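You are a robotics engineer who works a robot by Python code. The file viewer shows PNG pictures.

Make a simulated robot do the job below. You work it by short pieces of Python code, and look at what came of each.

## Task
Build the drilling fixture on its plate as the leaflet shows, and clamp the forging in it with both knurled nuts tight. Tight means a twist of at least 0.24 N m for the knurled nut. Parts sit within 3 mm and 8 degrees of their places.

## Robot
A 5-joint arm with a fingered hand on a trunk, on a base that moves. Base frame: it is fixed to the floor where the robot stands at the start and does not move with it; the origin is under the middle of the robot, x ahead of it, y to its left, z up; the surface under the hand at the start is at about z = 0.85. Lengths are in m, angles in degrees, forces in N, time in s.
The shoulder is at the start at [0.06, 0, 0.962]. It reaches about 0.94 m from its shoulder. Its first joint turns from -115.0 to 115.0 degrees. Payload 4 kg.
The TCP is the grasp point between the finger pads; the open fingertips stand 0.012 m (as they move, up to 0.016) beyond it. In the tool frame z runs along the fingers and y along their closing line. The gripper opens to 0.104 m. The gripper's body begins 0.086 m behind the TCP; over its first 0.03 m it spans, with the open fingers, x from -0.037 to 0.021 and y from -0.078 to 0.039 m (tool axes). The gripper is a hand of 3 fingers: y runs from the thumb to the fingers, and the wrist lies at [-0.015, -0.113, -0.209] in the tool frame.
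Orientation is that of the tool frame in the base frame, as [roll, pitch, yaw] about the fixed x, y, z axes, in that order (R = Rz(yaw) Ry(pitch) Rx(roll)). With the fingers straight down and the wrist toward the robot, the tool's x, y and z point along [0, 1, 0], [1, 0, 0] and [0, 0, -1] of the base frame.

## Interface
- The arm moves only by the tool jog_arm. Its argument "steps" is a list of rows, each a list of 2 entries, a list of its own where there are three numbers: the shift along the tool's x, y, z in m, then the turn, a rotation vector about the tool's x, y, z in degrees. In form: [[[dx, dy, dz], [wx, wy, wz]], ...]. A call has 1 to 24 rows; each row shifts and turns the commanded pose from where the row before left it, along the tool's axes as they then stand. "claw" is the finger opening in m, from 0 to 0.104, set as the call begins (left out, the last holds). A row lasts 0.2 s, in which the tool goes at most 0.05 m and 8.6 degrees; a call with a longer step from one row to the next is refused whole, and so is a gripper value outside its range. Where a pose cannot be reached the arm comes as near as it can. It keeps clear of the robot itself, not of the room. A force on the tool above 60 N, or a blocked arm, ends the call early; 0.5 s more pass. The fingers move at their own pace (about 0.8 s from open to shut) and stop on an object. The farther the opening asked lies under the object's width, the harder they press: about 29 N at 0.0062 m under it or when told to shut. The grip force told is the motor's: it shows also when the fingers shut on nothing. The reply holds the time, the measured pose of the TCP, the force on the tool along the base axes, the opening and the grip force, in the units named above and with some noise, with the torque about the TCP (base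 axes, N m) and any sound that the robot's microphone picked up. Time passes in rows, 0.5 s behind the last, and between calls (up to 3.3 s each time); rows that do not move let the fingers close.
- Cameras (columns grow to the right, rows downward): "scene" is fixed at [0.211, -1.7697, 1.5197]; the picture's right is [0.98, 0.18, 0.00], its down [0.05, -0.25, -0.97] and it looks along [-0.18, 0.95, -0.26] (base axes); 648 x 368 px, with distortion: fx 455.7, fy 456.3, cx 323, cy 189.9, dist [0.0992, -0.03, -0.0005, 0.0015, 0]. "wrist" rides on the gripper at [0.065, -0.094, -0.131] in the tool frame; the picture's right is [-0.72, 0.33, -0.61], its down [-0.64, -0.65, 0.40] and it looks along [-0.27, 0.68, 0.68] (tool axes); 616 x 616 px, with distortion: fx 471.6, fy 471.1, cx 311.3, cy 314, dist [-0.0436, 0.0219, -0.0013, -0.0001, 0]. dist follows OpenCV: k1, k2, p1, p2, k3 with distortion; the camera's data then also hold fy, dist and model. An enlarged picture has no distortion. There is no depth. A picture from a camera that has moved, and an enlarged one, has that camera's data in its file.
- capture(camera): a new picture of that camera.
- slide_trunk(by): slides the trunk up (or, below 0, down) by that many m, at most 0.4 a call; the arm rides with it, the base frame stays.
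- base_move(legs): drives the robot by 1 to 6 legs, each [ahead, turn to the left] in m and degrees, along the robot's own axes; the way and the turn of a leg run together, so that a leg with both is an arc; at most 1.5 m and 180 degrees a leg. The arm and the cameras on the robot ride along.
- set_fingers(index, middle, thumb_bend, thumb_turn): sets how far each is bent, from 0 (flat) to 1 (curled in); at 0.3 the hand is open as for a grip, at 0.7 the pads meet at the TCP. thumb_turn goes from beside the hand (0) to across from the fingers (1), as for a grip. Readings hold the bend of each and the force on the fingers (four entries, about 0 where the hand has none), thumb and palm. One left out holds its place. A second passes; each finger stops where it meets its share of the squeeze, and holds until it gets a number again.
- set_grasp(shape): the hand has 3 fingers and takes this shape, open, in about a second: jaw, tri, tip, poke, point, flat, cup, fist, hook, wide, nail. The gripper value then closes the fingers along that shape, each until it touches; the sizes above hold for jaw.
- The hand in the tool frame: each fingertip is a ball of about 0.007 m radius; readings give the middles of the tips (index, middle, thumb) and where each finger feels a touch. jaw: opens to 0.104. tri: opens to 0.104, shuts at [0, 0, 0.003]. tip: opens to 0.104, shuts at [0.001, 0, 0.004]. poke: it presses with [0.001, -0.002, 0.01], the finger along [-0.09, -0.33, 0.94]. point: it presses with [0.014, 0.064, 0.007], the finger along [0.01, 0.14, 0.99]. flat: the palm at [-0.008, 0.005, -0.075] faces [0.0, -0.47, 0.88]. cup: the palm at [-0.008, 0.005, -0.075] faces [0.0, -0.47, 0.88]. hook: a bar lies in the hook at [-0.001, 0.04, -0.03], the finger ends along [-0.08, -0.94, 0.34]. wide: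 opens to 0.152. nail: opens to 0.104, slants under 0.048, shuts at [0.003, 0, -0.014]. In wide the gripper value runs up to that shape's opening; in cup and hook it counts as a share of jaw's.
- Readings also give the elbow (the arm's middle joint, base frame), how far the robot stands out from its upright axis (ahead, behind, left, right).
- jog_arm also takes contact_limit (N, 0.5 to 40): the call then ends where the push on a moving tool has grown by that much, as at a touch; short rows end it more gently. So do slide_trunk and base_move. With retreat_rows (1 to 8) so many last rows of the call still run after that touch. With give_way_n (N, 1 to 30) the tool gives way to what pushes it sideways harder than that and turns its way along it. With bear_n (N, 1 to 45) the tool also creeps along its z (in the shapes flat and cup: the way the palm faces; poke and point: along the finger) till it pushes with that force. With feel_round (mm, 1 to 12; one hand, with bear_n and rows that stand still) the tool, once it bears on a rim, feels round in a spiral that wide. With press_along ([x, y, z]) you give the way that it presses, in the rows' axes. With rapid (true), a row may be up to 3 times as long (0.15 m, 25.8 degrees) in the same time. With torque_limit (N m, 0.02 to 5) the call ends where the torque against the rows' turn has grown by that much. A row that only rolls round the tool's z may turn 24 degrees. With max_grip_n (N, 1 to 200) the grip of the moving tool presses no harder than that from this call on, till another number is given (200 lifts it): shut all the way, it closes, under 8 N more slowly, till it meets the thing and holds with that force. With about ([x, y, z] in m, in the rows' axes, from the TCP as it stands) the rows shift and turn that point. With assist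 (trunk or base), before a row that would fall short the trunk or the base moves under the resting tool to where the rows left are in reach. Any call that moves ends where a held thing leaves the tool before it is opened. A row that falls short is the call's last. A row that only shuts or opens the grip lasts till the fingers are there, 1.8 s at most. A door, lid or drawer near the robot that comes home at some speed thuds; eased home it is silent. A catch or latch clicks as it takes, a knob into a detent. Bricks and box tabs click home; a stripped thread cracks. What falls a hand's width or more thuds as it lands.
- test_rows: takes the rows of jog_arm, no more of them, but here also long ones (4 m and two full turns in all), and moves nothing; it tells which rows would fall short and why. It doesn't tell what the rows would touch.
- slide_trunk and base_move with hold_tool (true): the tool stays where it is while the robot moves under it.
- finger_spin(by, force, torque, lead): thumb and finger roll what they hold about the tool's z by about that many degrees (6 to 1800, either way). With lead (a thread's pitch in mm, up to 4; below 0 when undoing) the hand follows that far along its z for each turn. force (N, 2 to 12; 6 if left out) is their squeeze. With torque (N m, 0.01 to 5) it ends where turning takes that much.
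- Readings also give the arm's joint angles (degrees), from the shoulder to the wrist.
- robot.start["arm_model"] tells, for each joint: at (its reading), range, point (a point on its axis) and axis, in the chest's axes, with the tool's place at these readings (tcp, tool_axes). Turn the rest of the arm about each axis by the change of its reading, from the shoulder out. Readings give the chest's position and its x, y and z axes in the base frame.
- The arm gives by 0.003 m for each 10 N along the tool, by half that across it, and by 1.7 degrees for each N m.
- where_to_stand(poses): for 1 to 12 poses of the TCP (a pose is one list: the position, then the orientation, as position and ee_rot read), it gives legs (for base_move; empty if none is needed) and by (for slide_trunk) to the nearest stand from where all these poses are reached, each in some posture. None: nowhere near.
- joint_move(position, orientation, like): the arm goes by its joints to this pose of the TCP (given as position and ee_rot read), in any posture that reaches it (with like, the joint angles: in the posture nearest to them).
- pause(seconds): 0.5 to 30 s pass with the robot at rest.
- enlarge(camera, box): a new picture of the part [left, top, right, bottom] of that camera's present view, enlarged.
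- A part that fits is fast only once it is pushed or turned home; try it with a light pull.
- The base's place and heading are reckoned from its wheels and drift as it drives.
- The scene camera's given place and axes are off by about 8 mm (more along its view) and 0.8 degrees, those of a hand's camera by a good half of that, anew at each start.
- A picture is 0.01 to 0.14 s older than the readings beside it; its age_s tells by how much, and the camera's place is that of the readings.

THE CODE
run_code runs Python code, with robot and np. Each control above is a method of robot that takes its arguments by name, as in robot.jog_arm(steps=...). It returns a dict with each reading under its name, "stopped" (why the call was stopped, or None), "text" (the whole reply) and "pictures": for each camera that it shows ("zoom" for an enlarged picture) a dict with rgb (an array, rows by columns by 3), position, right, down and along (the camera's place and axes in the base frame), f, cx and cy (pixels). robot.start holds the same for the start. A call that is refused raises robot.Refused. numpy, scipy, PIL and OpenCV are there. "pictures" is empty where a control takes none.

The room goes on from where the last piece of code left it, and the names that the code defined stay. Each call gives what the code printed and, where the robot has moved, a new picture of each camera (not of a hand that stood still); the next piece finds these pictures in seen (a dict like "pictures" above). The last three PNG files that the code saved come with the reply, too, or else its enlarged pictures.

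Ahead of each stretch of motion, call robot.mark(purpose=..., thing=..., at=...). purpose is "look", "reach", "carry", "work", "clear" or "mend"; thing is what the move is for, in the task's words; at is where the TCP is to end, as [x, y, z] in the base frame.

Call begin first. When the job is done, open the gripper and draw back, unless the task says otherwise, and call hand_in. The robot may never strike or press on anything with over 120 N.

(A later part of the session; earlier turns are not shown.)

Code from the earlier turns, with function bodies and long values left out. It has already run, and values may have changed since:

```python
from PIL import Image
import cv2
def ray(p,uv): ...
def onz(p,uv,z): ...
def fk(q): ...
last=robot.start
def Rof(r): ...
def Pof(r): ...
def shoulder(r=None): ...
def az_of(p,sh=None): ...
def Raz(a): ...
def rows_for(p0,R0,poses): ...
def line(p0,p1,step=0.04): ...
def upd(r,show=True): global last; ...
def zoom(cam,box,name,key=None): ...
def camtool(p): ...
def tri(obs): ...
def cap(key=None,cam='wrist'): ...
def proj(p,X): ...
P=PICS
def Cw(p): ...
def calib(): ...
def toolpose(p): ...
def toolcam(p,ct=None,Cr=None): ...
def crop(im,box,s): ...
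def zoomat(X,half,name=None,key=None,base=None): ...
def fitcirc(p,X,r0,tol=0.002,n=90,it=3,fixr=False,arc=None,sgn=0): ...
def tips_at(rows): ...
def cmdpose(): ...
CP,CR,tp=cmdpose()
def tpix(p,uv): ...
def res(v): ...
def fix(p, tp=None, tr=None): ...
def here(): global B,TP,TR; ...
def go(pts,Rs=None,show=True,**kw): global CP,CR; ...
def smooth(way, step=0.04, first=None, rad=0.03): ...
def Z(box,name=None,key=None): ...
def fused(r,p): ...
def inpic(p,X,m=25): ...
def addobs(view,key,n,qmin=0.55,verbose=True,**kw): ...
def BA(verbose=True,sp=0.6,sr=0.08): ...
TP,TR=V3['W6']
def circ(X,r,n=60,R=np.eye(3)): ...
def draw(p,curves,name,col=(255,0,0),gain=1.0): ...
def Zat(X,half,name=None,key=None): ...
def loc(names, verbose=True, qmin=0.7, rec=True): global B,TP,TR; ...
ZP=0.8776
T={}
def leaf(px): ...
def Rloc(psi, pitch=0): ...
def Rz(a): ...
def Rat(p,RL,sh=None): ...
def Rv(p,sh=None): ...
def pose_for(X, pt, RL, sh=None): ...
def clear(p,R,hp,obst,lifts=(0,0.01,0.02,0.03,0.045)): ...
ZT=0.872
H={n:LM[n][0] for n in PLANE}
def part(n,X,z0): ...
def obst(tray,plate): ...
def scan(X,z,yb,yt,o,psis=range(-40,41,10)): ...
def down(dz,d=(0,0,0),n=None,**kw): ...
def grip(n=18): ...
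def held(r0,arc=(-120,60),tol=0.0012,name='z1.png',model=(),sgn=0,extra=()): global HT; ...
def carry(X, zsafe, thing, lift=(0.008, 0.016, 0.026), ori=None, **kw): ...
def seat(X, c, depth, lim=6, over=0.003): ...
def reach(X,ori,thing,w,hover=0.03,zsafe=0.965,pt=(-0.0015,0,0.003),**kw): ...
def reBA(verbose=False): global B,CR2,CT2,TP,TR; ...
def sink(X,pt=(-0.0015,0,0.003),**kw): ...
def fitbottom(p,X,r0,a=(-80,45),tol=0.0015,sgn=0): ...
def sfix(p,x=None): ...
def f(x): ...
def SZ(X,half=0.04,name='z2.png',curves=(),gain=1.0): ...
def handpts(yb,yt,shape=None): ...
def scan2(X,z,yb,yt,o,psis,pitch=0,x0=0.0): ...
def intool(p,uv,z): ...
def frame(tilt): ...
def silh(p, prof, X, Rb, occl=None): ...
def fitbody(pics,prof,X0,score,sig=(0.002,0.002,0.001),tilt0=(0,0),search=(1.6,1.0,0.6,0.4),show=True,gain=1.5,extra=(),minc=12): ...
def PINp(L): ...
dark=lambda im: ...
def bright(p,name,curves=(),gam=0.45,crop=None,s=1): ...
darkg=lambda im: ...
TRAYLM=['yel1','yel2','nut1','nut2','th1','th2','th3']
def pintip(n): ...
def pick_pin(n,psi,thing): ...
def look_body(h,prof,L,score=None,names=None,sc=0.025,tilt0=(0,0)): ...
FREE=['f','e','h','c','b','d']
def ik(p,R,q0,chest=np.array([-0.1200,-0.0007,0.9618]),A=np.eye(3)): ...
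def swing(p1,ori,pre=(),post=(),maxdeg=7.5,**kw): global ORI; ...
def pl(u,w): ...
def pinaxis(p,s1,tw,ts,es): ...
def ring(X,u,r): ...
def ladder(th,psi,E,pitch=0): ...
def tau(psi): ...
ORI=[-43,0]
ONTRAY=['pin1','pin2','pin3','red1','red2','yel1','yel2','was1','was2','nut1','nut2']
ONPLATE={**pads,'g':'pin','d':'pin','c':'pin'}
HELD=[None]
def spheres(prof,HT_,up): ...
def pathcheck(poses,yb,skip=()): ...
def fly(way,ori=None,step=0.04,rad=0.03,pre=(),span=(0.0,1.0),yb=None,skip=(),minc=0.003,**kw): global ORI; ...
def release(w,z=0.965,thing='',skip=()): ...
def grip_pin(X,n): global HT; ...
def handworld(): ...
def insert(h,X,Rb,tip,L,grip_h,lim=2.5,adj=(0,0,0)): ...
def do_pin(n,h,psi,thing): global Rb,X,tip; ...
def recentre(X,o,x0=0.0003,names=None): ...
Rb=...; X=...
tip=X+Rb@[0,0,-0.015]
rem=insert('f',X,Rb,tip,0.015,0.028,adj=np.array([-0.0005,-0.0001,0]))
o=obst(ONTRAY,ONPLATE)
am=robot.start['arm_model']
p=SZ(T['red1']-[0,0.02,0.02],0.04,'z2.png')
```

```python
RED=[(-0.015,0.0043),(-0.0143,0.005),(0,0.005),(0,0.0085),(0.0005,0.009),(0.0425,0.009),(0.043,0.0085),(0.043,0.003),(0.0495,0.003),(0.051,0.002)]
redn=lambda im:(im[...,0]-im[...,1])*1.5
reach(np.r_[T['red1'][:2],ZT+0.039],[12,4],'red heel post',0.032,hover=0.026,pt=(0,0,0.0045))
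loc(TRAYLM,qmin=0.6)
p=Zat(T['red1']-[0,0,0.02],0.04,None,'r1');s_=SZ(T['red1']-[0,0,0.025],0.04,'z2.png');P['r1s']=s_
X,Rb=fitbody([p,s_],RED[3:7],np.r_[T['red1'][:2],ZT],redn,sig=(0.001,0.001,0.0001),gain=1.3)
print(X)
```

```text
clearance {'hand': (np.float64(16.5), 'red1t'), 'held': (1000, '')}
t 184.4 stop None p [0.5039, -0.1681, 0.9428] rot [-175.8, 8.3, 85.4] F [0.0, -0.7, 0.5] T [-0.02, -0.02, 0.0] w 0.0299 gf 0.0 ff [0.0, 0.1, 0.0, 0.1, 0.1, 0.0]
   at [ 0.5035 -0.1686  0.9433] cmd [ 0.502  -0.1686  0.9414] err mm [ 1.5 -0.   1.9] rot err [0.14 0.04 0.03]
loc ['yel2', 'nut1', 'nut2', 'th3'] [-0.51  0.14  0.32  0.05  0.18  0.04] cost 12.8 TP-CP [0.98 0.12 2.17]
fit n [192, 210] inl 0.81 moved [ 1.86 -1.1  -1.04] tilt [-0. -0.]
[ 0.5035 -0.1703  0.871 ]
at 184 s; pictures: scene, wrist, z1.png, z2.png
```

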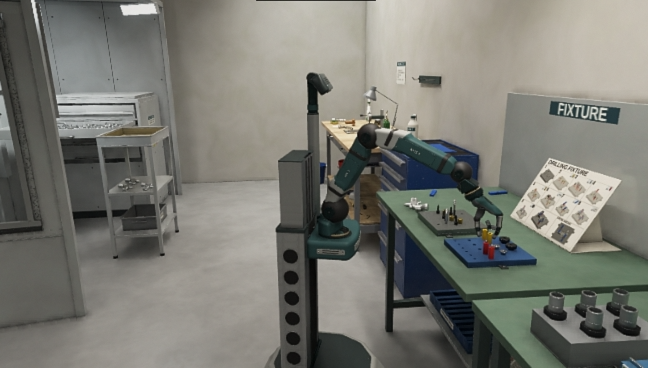

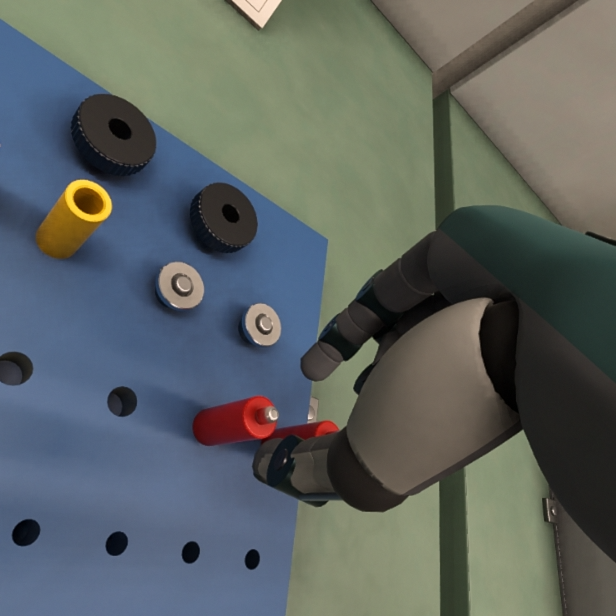

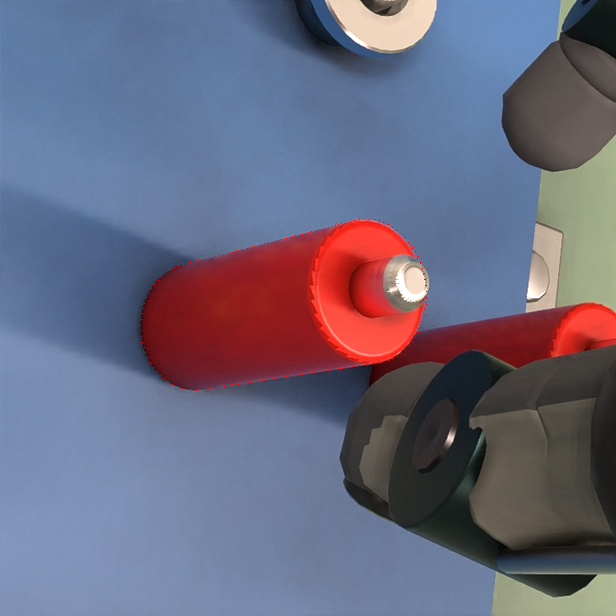

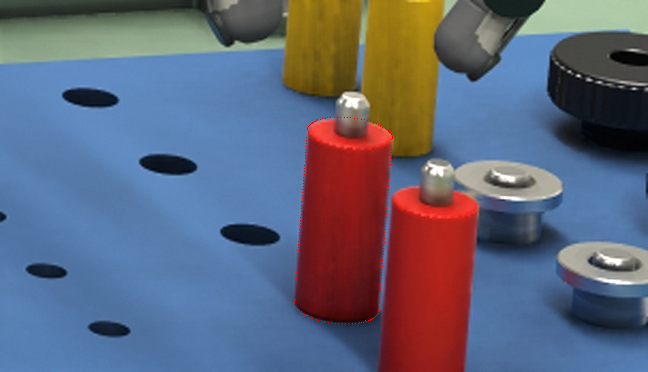

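```python
XR=X.copy()
sink(np.r_[XR[:2],XR[2]+0.0385],pt=(0,0,0.0045))
loc(TRAYLM,qmin=0.6,rec=False)
p=Z([220,320,380,480],None,'held');s_=SZ(XR+[0,0,0.03],0.035,'z2.png')
X,Rb=fitbody([p,s_],RED[3:7],XR,redn,sig=(0.001,0.001,0.001),gain=1.3)
tb=TP+np.array(last['fingertips'])@TR.T
print(X,'tips rel',(tb[[0,2]]-X)*1000,'mid',(tb[[0,2]].mean(0)-X)*1000)
```

```text
sink [  0.9  -1.2 -29.7]
t 185.4 stop None p [0.5027, -0.1703, 0.9121] rot [-175.8, 8.4, 85.4] F [0.3, -0.3, -0.3] T [0.0, -0.01, -0.01] w 0.0299 gf 0.0 ff [0.0, 0.1, 0.0, 0.0, 0.1, 0.0]
   at [ 0.5035 -0.1696  0.9126] cmd [ 0.5029 -0.1698  0.9117] err mm [0.6 0.2 0.8] rot err [ 0.17 -0.02 -0.06]
loc ['yel2', 'nut1', 'nut2', 'th2', 'th3'] [-1.   -0.16  0.55  0.04  0.11  0.04] cost 14.4 TP-CP [-0.37  0.    1.39]
fit n [176, 202] inl 0.83 moved [ 0.07  0.05 -0.15] tilt [-0.2 -0.1]
[ 0.5035 -0.1703  0.8708] tips rel [[ 21.6907  -1.8028  36.7047]
 [-24.892    1.9522  40.7263]] mid [-1.6007  0.0747 38.7155]
at 185 s; pictures: scene, wrist, z1.png, z2.png
```

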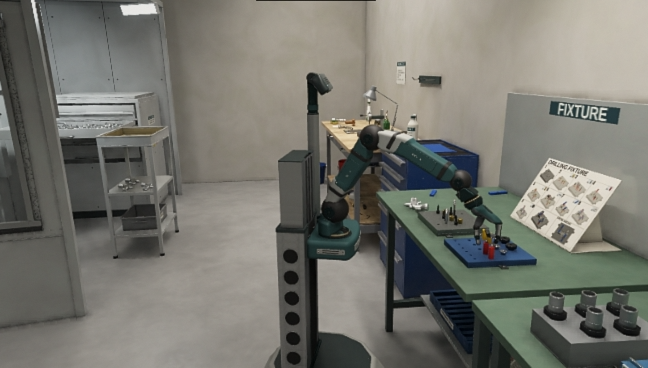

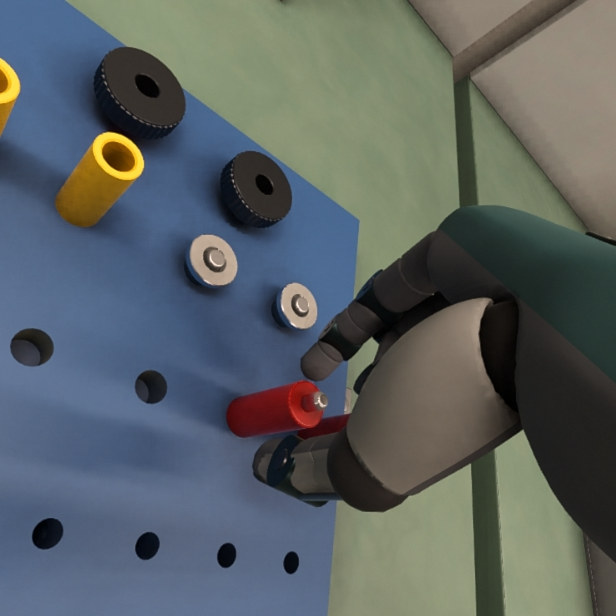

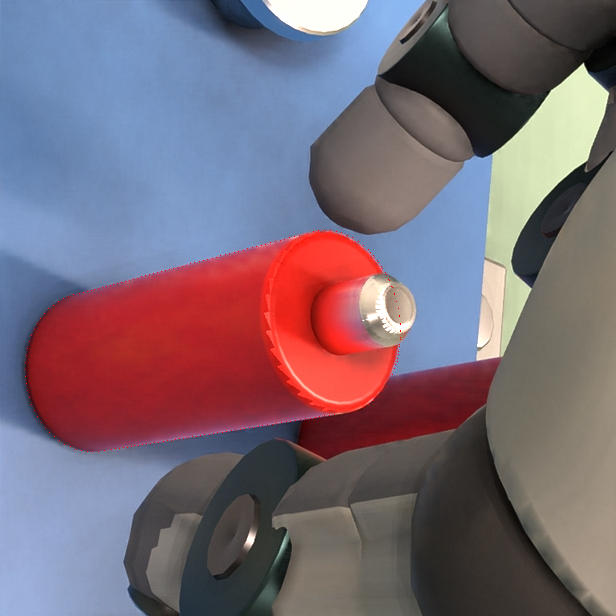

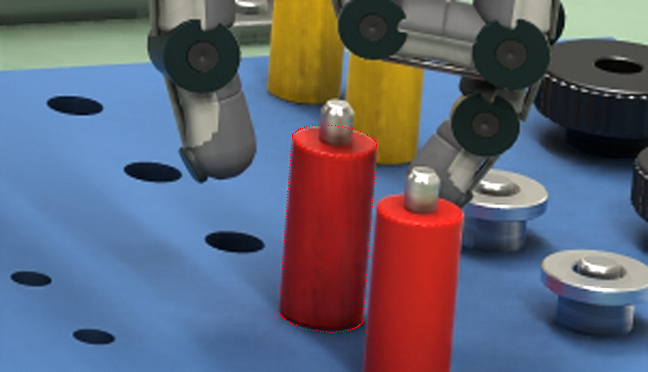

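```python
q_=CP+[0.001,0,-0.001];Rq=Rat(q_,Rloc(*ORI))
r=go([q_,q_,q_,q_],[Rq]*4,claw=0.0,max_grip_n=9);print(r['fingertips'],r.get('touch'))
loc(TRAYLM,qmin=0.6,rec=False)
p=Z([220,320,380,480],None,'held');s_=SZ(XR+[0,0,0.03],0.035,'z2.png')
X,Rb=fitbody([p,s_],RED[3:7],X,redn,sig=(0.001,0.001,0.001),gain=1.3)
tb=TP+np.array(last['fingertips'])@TR.T
print(X,'tips rel',(tb[[0,2]]-X)*1000,'mid',(tb[[0,2]].mean(0)-X)*1000)
```

```text
t 187.3 stop None p [0.5041, -0.1698, 0.9124] rot [-175.8, 8.3, 85.4] F [0.4, -0.9, 0.7] T [0.01, -0.01, -0.01] w 0.0142 gf 9.2 ff [8.0, 0.0, 0.0, 0.0, 7.8, 0.0]
   at [ 0.5044 -0.1706  0.9116] cmd [ 0.5039 -0.1698  0.9107] err mm [ 0.5 -0.8  0.9] rot err [ 0.16 -0.03 -0.03]
[[0.0019, 0.0132, 0.004], [-0.0081, -0.0039, -0.0554], [-0.0005, -0.0151, 0.0036]] [[0.0011, 0.009, 0.0048], None, [0.001, -0.008, 0.0022]]
loc ['yel2', 'nut1', 'nut2', 'th2', 'th3'] [-0.48  0.01  0.42  0.04  0.09  0.05] cost 13.6 TP-CP [ 0.03 -0.82  1.33]
fit n [125, 161] inl 0.83 moved [-0.32  0.51  1.15] tilt [-0.8  1.3]
[ 0.5032 -0.1697  0.872 ] tips rel [[ 13.5973  -0.7553  34.9213]
 [-14.6663  -0.4809  37.7321]] mid [-0.5345 -0.6181 36.3267]
at 187 s; pictures: scene, wrist, z1.png, z2.png
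```

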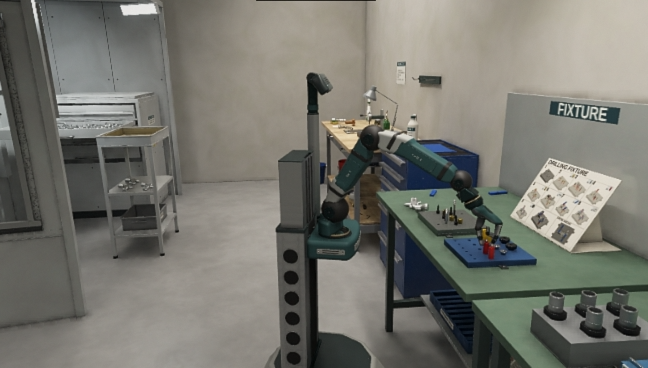

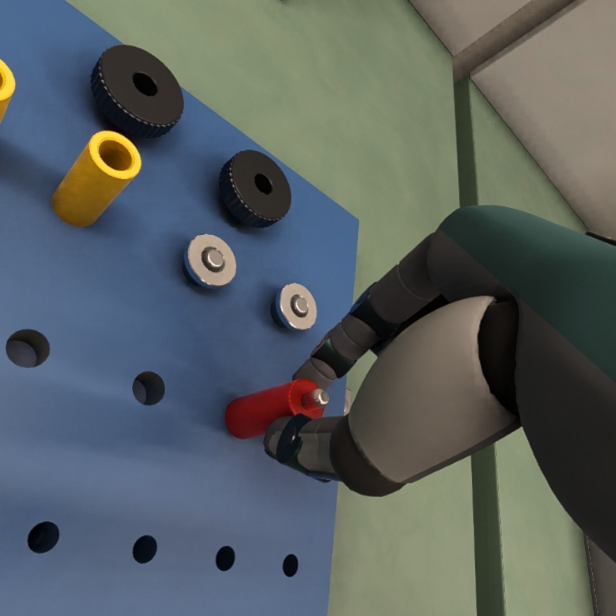

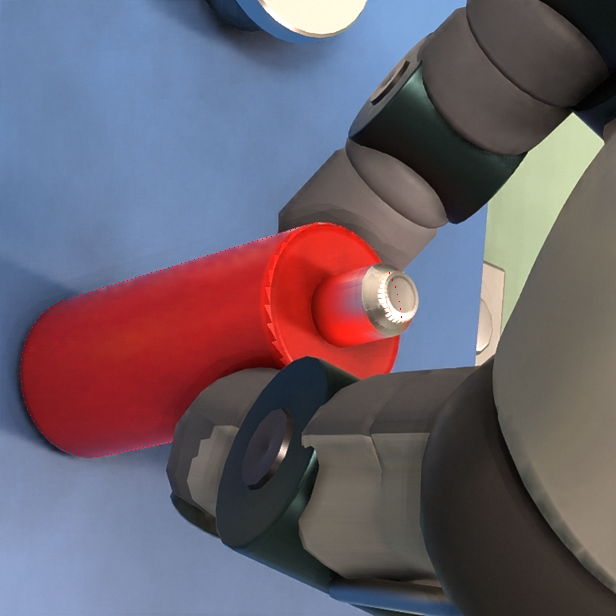

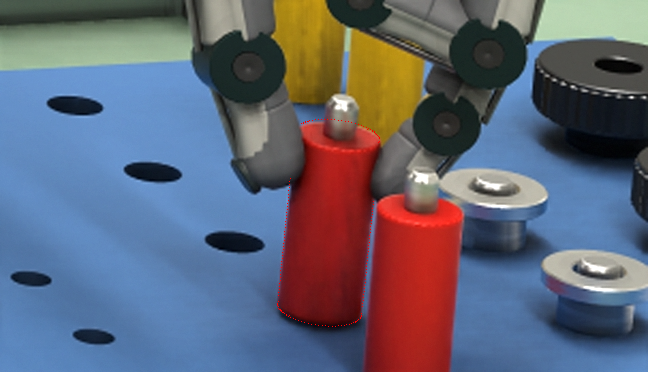

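```python
HT=TR.T@(X-TP);ONTRAY.remove('red1')
HELD[0]=spheres([(-0.02,0.005)]+RED[2:],HT,TR.T@[0,0,1])
r=carry(H['b']+[0,0,0.024],0.995,'red heel post',lift=(0.007,0.015,0.024));print(r['fingertips'],r.get('touch'))
loc(['st2','a','st1'])
p=Z([190,320,370,500],None,'held');s_=SZ(H['b']+[0,0,0.035],0.045,'z2.png');P['helds']=s_
X,Rb=fitbody([p,s_],RED[3:7],TP+TR@HT,redn,gain=1.3,extra=[circ(H['b'],0.00525)],search=(2.5,1.6,1.0,0.6,0.4))
print((X-H['b'])*1000)
```

```text
clearance {'hand': (np.float64(7.5), 'st2'), 'held': (np.float64(18.9), 'st2')}
t 191.2 stop None p [0.4732, 0.2724, 0.9405] rot [-175.8, 8.1, 129.1] F [-0.7, 0.4, -0.7] T [-0.02, -0.06, 0.0] w 0.0143 gf 8.7 ff [7.7, 0.0, 0.1, 0.0, 7.6, 0.0]
   at [0.4727 0.2721 0.9409] cmd [0.4729 0.2746 0.9417] err mm [-0.2 -2.4 -0.8] rot err [0.23 0.16 0.33]
[[0.0019, 0.0132, 0.004], [-0.0079, -0.0017, -0.0593], [0.0003, -0.014, 0.0016]] [[0.0009, 0.0085, 0.0037], None, [0.0014, -0.0089, 0.0018]]
loc ['st2'] [0.17 0.06 0.11 0.   0.   0.  ] cost 0.1 TP-CP [-0.06 -2.38 -0.68]
fit n [97, 147] inl 0.87 moved [-1.01 -0.32  0.9 ] tilt [-2.2  1.7]
[-1.233  -2.6898 24.233 ]
at 191 s; pictures: scene, wrist, z1.png, z2.png
```

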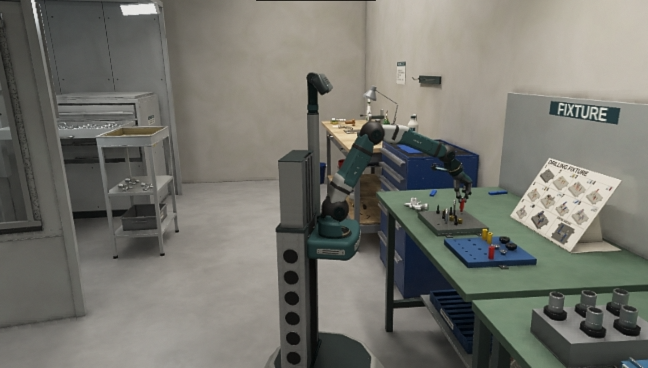

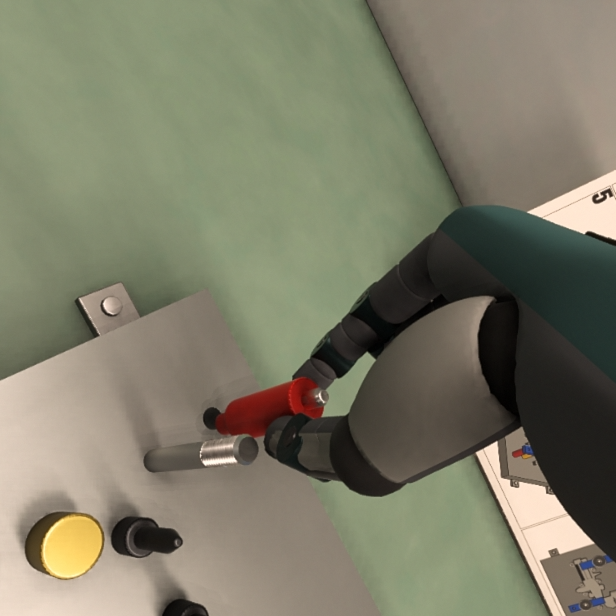

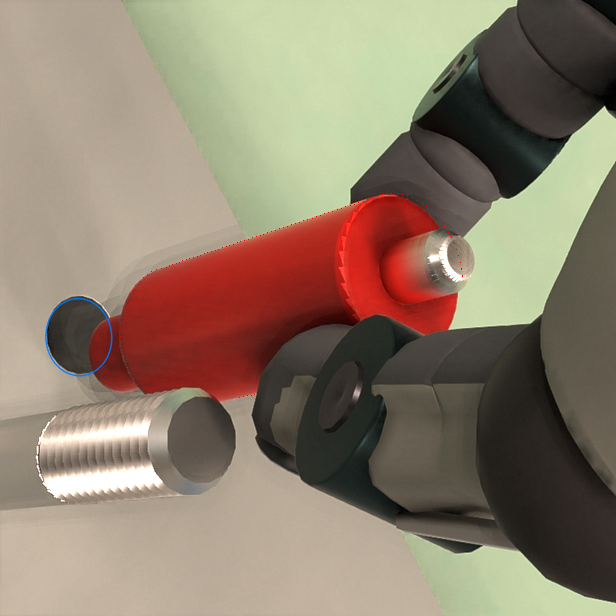

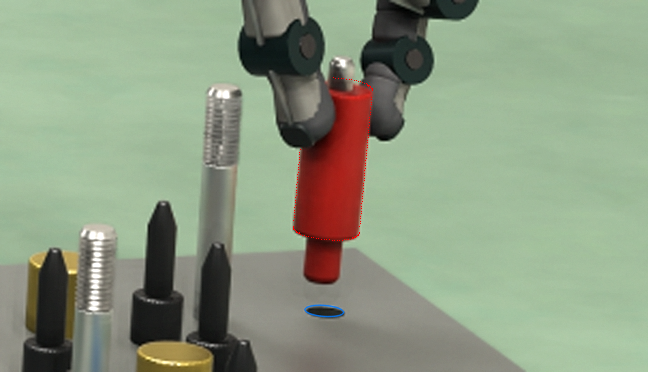

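```python
for L in (0.014,0.015):
    RED=[(-L,0.0043),(-L+0.0007,0.005),(0,0.005),(0,0.0085),(0.0005,0.009),(0.0425,0.009),(0.043,0.0085),(0.043,0.003),(0.0495,0.003),(0.051,0.002)]
    X1,Rb1=fitbody([p,s_],RED[:7],X,redn,gain=1.3,extra=[circ(H['b'],0.00525)],tilt0=(-0.038,0.03))
    print(L,(X1-H['b'])*1000,(X1+Rb1@[0,0,-L]-H['b'])*1000)
    if L==0.014: Image.open('z1.png').save('z3.png');Image.open('z2.png').save('z4.png')
a=[np.array(Image.open(n)) for n in ('z3.png','z1.png')];b=[np.array(Image.open(n)) for n in ('z4.png','z2.png')]
Image.fromarray(cv2.resize(np.hstack([x[260:420,30:200] for x in a]),None,fx=3,fy=3,interpolation=cv2.INTER_CUBIC)).save('z1.png')
Image.fromarray(cv2.resize(np.hstack([x[200:330,270:390] for x in b]),None,fx=4,fy=4,interpolation=cv2.INTER_CUBIC)).save('z2.png')
```

```text
fit n [112, 200] inl 0.83 moved [-0.07  0.02  0.63] tilt [-2.3  1.9]
0.014 [-1.3035 -2.6669 24.8612] [-1.7709 -3.2177 10.8798]
fit n [100, 167] inl 0.83 moved [-0.1  -0.05 -0.14] tilt [-2.3  1.8]
0.015 [-1.3293 -2.741  24.0903] [-1.808  -3.3434  9.1101]
at 191 s; pictures: z4.png, z1.png, z2.png
```

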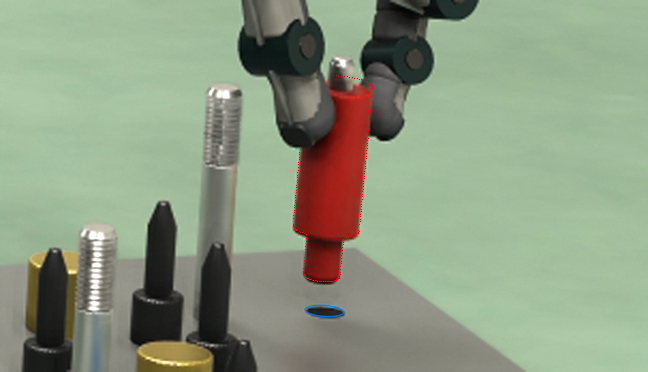

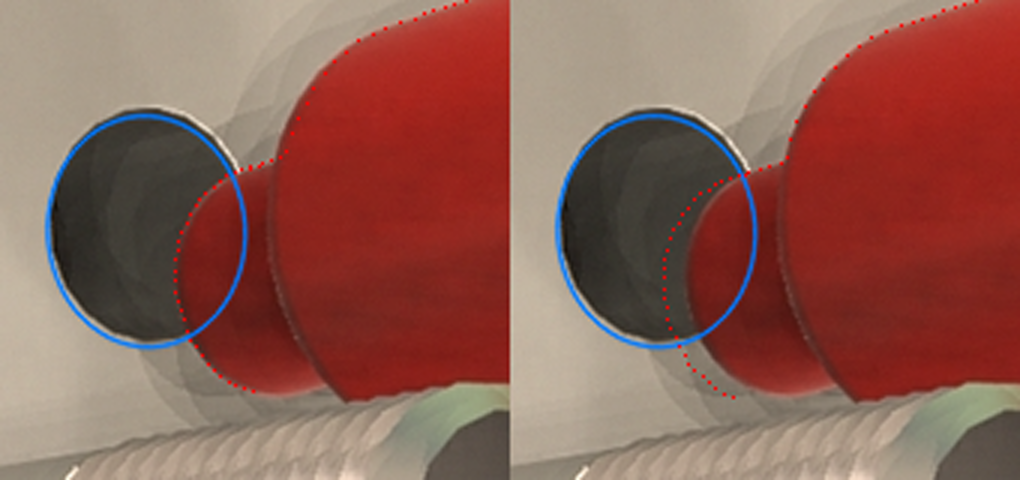

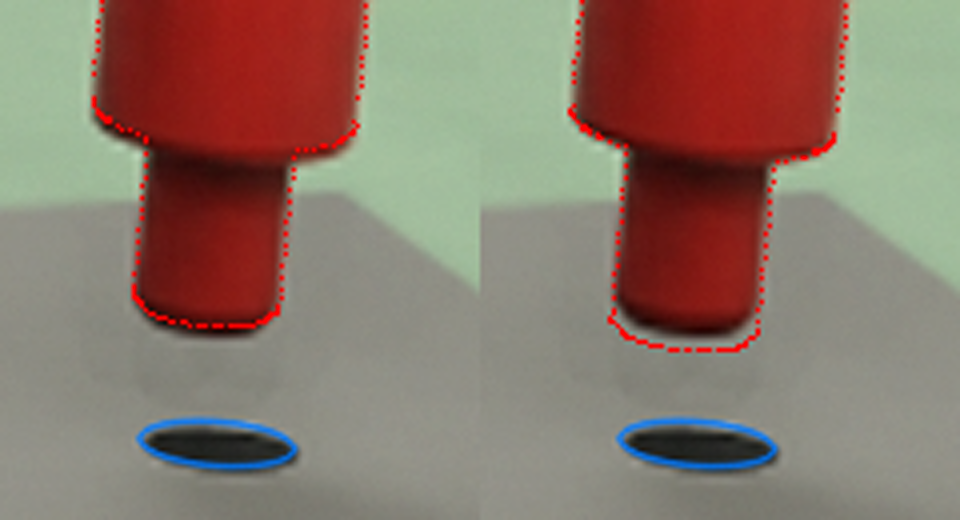

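```python
L=0.014
RED=[(-L,0.0043),(-L+0.0007,0.005),(0,0.005),(0,0.0085),(0.0005,0.009),(0.0425,0.009),(0.043,0.0085),(0.043,0.003),(0.0495,0.003),(0.051,0.002)]
def hole_seen(h,r0,a=(-150,30)):
    p=Zat(H[h],0.012);d=np.array(p['position'])-H[h];a0=np.degrees(np.arctan2(d[1],d[0]))
    c,r_,q=fitcirc(p,H[h],r0,tol=0.0012,fixr=True,arc=(a0-100,a0+100),sgn=1,n=60)
    print('hole seen',np.round((c-H[h])*1000,2),q);return c
cb=hole_seen('b',0.00525)
X,Rb=fitbody([p,s_],RED[:7],X,redn,show=False,tilt0=(-0.038,0.03));tip=X+Rb@[0,0,-L]
HT=TR.T@(X-TP);tl=(Rb[0,2],Rb[1,2])
e=cb-tip;print(e*1000)
down(-e[2]-0.0035,[e[0]*0.9,e[1]*0.9,0],contact_limit=3)
def look_red(h,names):
    global p,s_
    loc(names)
    p=Z([190,320,370,500],None,'held');s_=SZ(H[h]+[0,0,0.035],0.045,'z2.png');P['helds']=s_
    X,Rb=fitbody([p,s_],RED[:7],TP+TR@HT,redn,gain=1.3,extra=[circ(H[h],0.00525)],tilt0=tl)
    tip=X+Rb@[0,0,-L];print('tip-hole',(tip-H[h])*1000);return X,Rb,tip
X,Rb,tip=look_red('b',['st2'])
pz=Zat(H['b']+[0,0,0.003],0.012);bright(pz,'z3.png',[circ(H['b'],0.00525),circ(tip+[0,0,0.0007],0.005)])
```

```text
hole seen [0.21 0.24 0.  ] 1.0
[  1.9839   3.458  -10.8798]
t 191.9 stop None p [0.4749, 0.2764, 0.9351] rot [-175.9, 8.4, 129.4] F [0.1, 0.1, -0.9] T [0.0, -0.02, 0.0] w 0.0143 gf 9.1 ff [7.7, 0.1, 0.0, 0.0, 7.7, 0.0]
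   at [0.4747 0.2753 0.9342] cmd [0.4747 0.2777 0.9343] err mm [ 0.  -2.3 -0.1] rot err [ 0.15 -0.07  0.14]
loc ['st2'] [-0.16 -0.19 -0.08 -0.   -0.   -0.  ] cost 0.1 TP-CP [-0.15 -2.53 -0.21]
fit n [147, 193] inl 0.84 moved [-0.02 -0.02  0.1 ] tilt [-2.5  1.8]
tip-hole [ 0.074  -0.4311  4.065 ]
at 192 s; pictures: scene, wrist, z1.png, z2.png, z3.png
```

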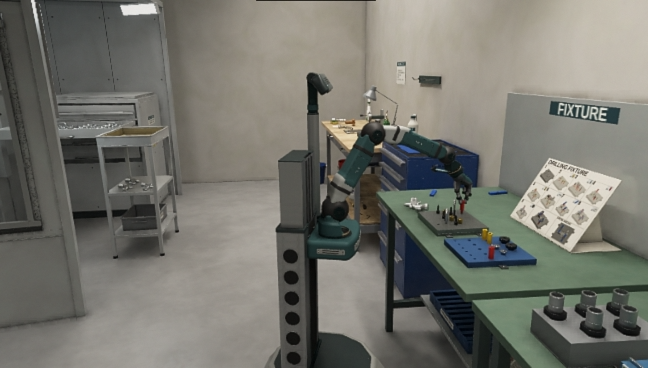

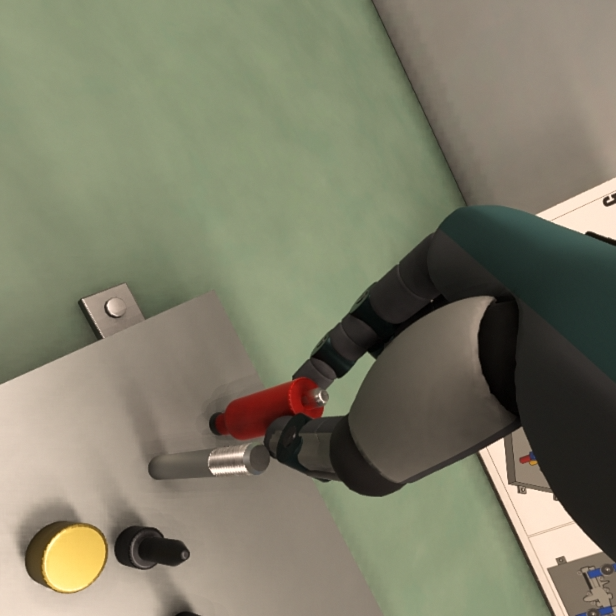

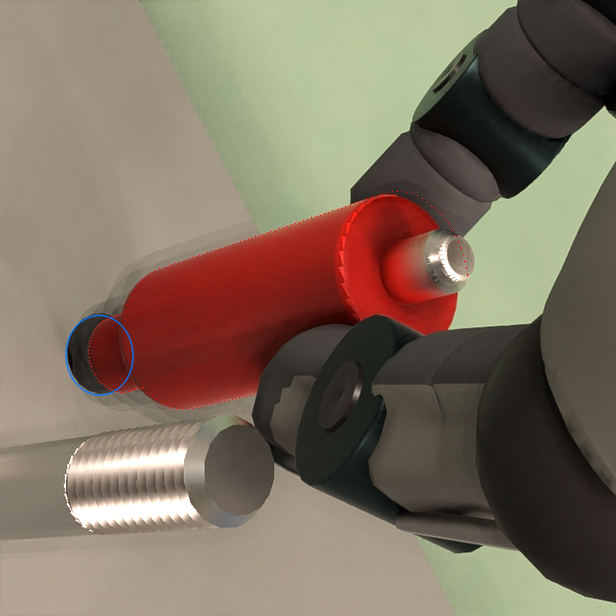

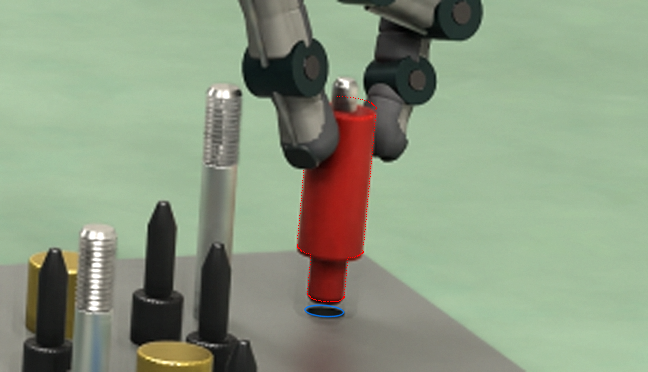

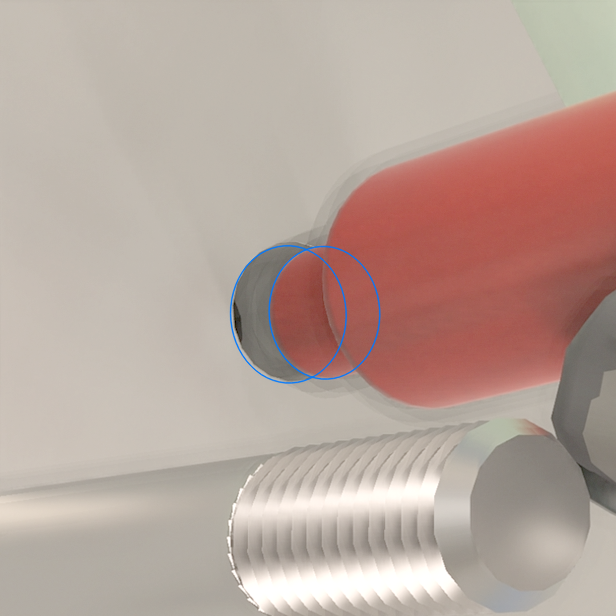

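```python
z0=TP[2];d1=np.array([0.0001,0.0005,0]);d2=d1+np.array([-0.0005,-0.0007,0])
pts=[CP+d1-[0,0,0.0025],CP+d1-[0,0,0.007],CP+(d1+d2)/2-[0,0,0.012],CP+d2-[0,0,0.016],CP+d2-[0,0,0.019]]
r=go(pts,[Rat(q_,Rloc(*ORI)) for q_ in pts],contact_limit=2.5)
print('sunk',(z0-TP[2])*1000,'of 18',r['fingertips'],r.get('touch'))
X,Rb,tip=look_red('b',['st2'])
```

```text
t 193.5 stop stopped in row 5: the force on the tool changed by as much as was asked; the commanded pose now lies on the row's line, as far along as the tool got p [0.4737, 0.2776, 0.9203] rot [-175.9, 8.3, 129.4] F [0.1, -0.1, -0.7] T [-0.01, 0.04, -0.02] w 0.0142 gf 8.8 ff [8.1, 0.0, 0.1, 0.1, 8.4, 0.0]
   at [0.4742 0.2771 0.9209] cmd [0.4741 0.2774 0.9209] err mm [ 0.1 -0.3 -0.1] rot err [0.18 0.03 0.08]
sunk 13.270789286640605 of 18 [[0.0019, 0.0132, 0.004], [-0.0079, -0.0017, -0.0593], [0.0003, -0.014, 0.0016]] [[0.0012, 0.0091, 0.0034], None, [0.0006, -0.0095, 0.0019]]
loc ['st2'] [ 0.07 -0.14  0.09  0.    0.   -0.  ] cost 0.0 TP-CP [ 0.17 -0.47  0.03]
fit n [112, 138] inl 0.81 moved [ 0.53 -1.18 -0.8 ] tilt [-3.9  1.2]
tip-hole [  0.3598  -0.1013 -10.0016]
at 194 s; pictures: scene, wrist, z1.png, z2.png
```

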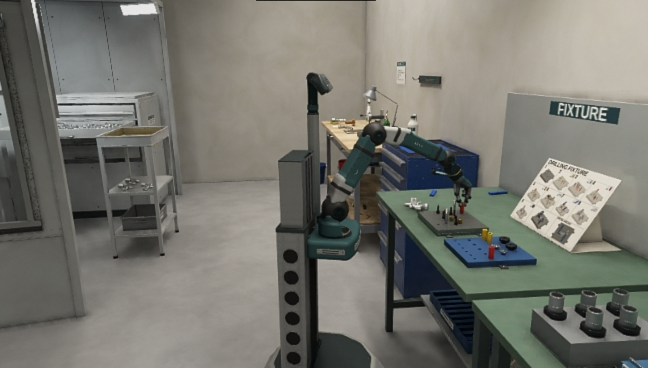

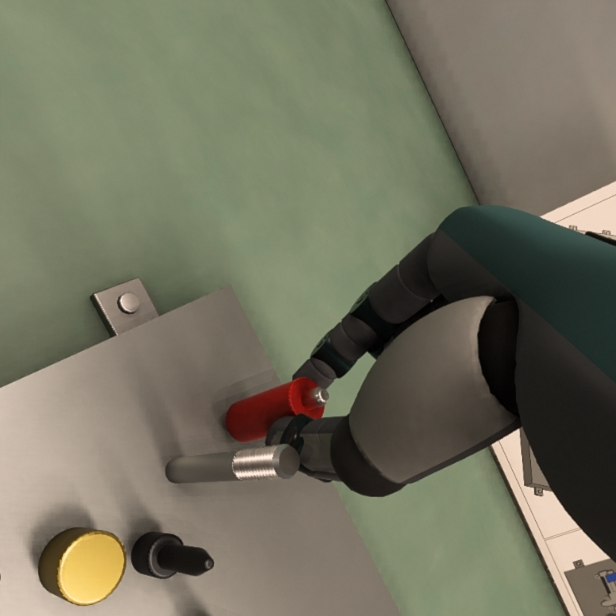

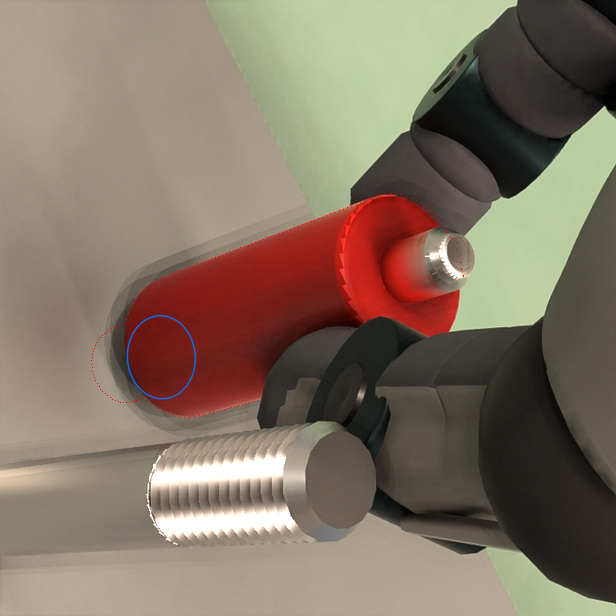

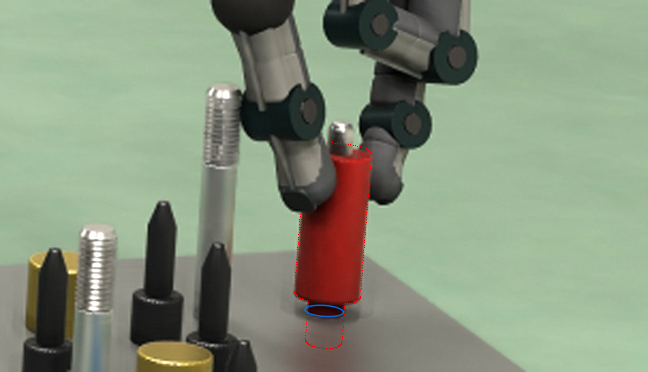

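```python
robot.mark(purpose='clear',thing='red heel post',at=[float(CP[0]),float(CP[1]),0.975])
q_=CP+[0.0,-0.0008,0]
r=go([q_],[Rat(q_,Rloc(*ORI))],claw=0.0205,max_grip_n=20);print(r['fingertips'],r.get('touch'),r['text'][-200:])
p=Z([190,320,370,500],None,'held');s_=SZ(H['b']+[0,0,0.035],0.045,'z2.png')
X,Rb=fitbody([p,s_],RED[3:7],H['b']+[0,0,0.001],redn,gain=1.3,extra=[circ(H['b'],0.009)],search=(2.5,1.6,1.0,0.6,0.4),sig=(0.002,0.002,0.003))
print((X-H['b'])*1000)
```

```text
t 194.2 stop None p [0.4737, 0.2758, 0.9214] rot [-175.9, 8.3, 129.4] F [3.1, 0.3, 0.0] T [0.02, 0.08, 0.04] w 0.0167 gf 0.1 ff [0.0, 0.1, 0.1, 0.0, 3.0, 0.0]
   at [0.4742 0.2761 0.9211] cmd [0.4741 0.2766 0.9209] err mm [ 0.1 -0.5  0.2] rot err [0.19 0.03 0.03]
[[-0.0007, 0.0159, 0.0053], [-0.0079, -0.0017, -0.0593], [-0.0014, -0.0147, 0.002]] [None, None, [0.0077, -0.0327, -0.0228]] eading: [-0.1241, 0.0012, -0.2]
stands out: [0.637, 0.286, 0.331, 0.326]
chest position: [-0.1198, -0.0007, 0.9619]
chest axes: [[1.0, -0.0003, -0.0004], [0.0003, 1.0, -0.0001], [0.0004, 0.0001, 1.0]]
fit n [124, 143] inl 0.9 moved [ 0.64  0.78 -0.5 ] tilt [-3.6  1.7]
[0.6396 0.783  0.5026]
at 194 s; pictures: scene, wrist, z1.png, z2.png
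```

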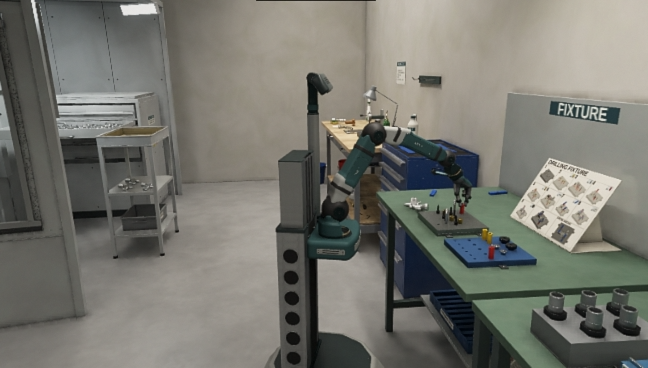

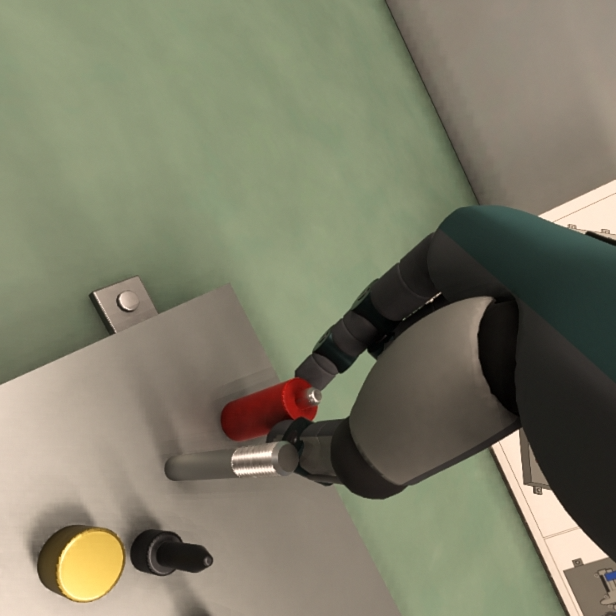

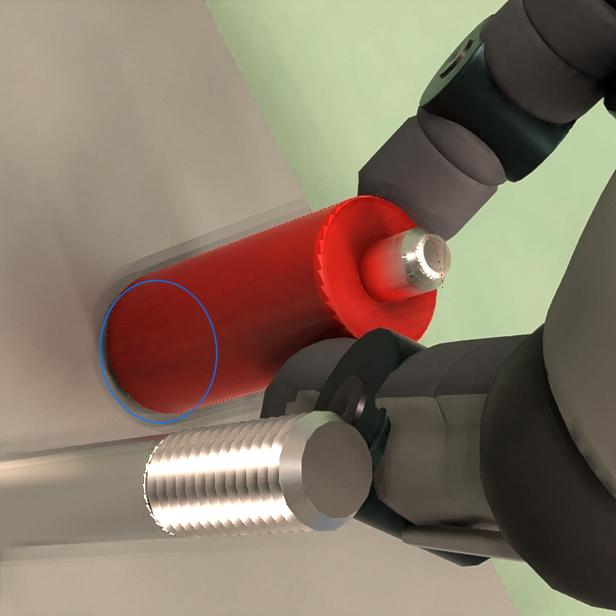

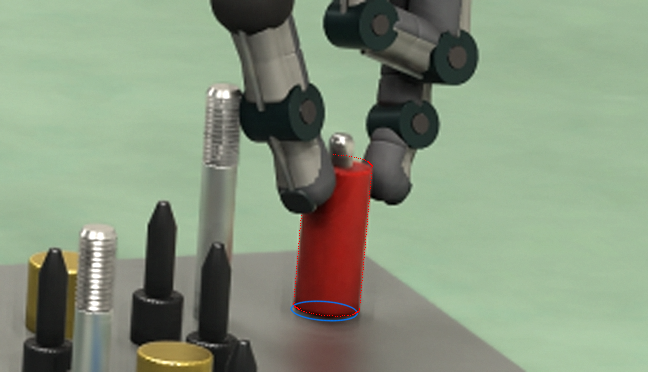

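```python
HELD[0]=None;ONPLATE['b']='red';FREE.remove('b')
pts=[CP+[0.0005,0.0002,0.008],CP+[0.001,0.0005,0.022],CP+[0.001,0.0005,0.054]]
r=go(pts,[Rat(q_,Rloc(*ORI)) for q_ in pts])
loc(['st2','a'])
p=Zat(H['b']+[0,0,0.025],0.035);s_=SZ(H['b']+[0,0,0.035],0.045,'z2.png')
X,Rb=fitbody([p,s_],RED[3:7],H['b']+[0,0,0.0],redn,gain=1.3,extra=[circ(H['b'],0.009)],search=(2.5,1.6,1.0,0.6,0.4),sig=(0.002,0.002,0.003))
print((X-H['b'])*1000)
```

```text
t 195.2 stop None p [0.476, 0.2767, 0.9759] rot [-175.9, 8.3, 129.4] F [-0.9, -0.1, -0.1] T [0.0, 0.01, 0.02] w 0.0189 gf 0.0 ff [0.0, 0.1, 0.0, 0.1, 0.0, 0.1]
   at [0.4757 0.2767 0.9765] cmd [0.4751 0.2771 0.9749] err mm [ 0.6 -0.4  1.6] rot err [ 0.18 -0.01  0.04]
  skip st2 4.9 0.68
no landmarks
fit n [40, 47] inl 0.85 moved [ 1.05  0.76 -0.13] tilt [-0.  -1.6]
[ 1.0463  0.7636 -0.1339]
at 195 s; pictures: scene, wrist, z1.png, z2.png
```

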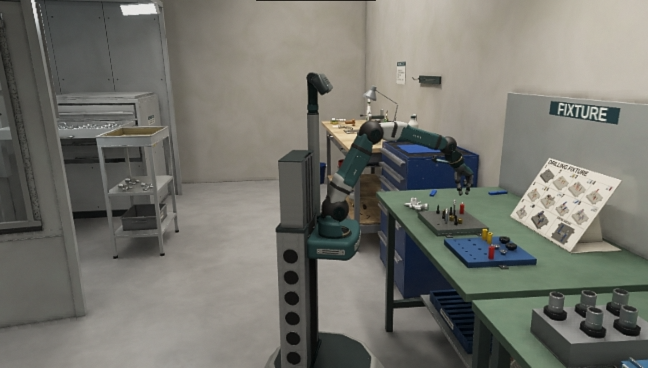

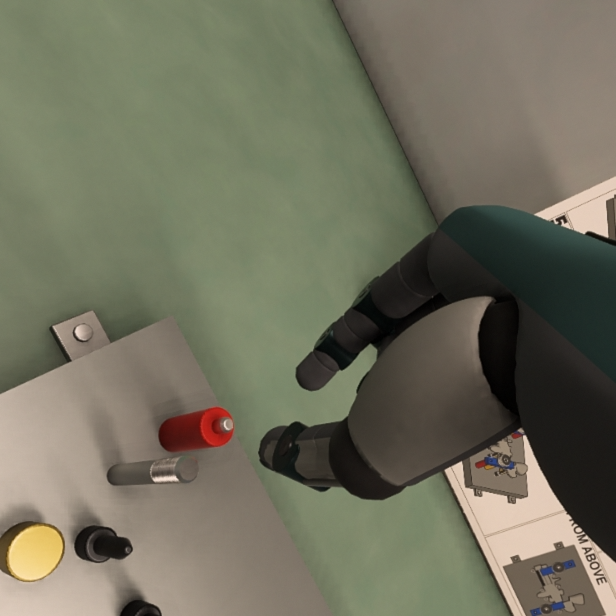

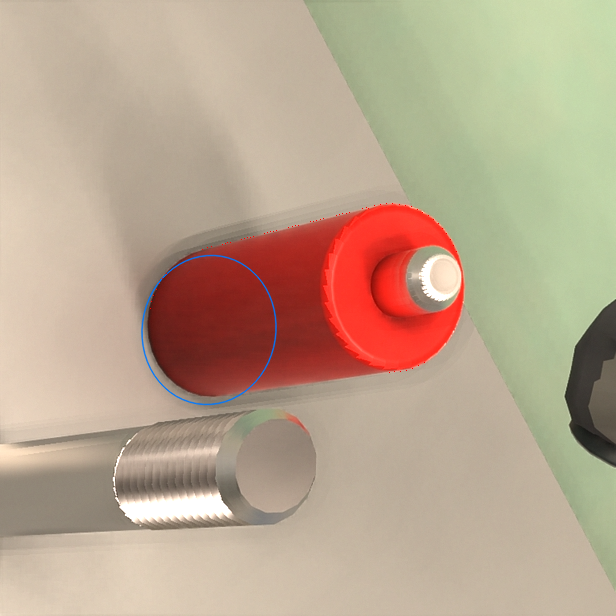

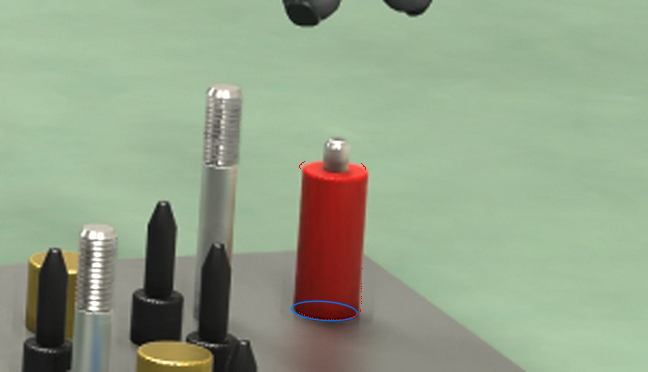

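```python
XR=np.r_[T['red2'][:2]+[0.0019,-0.0011],0.871]
reach(XR+[0,0,0.037],[-27,0],'red heel post',0.032,hover=0.027,zsafe=0.975,pt=(0,0,0.0045))
TRAYLM=['yel1','yel2','nut1','nut2']
loc(TRAYLM,qmin=0.6)
p=Zat(XR+[0,0,0.025],0.04,None,'r2');s_=SZ(XR+[0,0,0.025],0.04,'z2.png');P['r2s']=s_
X,Rb=fitbody([p,s_],RED[3:7],XR,redn,sig=(0.001,0.001,0.0003),gain=1.3,search=(2.5,1.6,1.0,0.6,0.4))
print(X)
```

```text
clearance {'hand': (np.float64(14.7), 'red2t'), 'held': (1000, '')}
t 198.6 stop None p [0.5128, -0.2111, 0.9386] rot [180.0, -22.6, 39.9] F [-0.3, 0.2, 0.8] T [0.02, -0.05, 0.0] w 0.0276 gf 0.1 ff [0.0, 0.0, 0.0, 0.0, 0.0, 0.0]
   at [ 0.5135 -0.2112  0.9381] cmd [ 0.5136 -0.21    0.9392] err mm [-0.  -1.2 -1.1] rot err [-0.01 -0.05 -0.01]
no landmarks
fit n [112, 208] inl 0.85 moved [ 0.49 -0.03 -0.24] tilt [-0.3 -0.1]
[ 0.5154 -0.2089  0.8708]
at 199 s; pictures: scene, wrist, z1.png, z2.png
```

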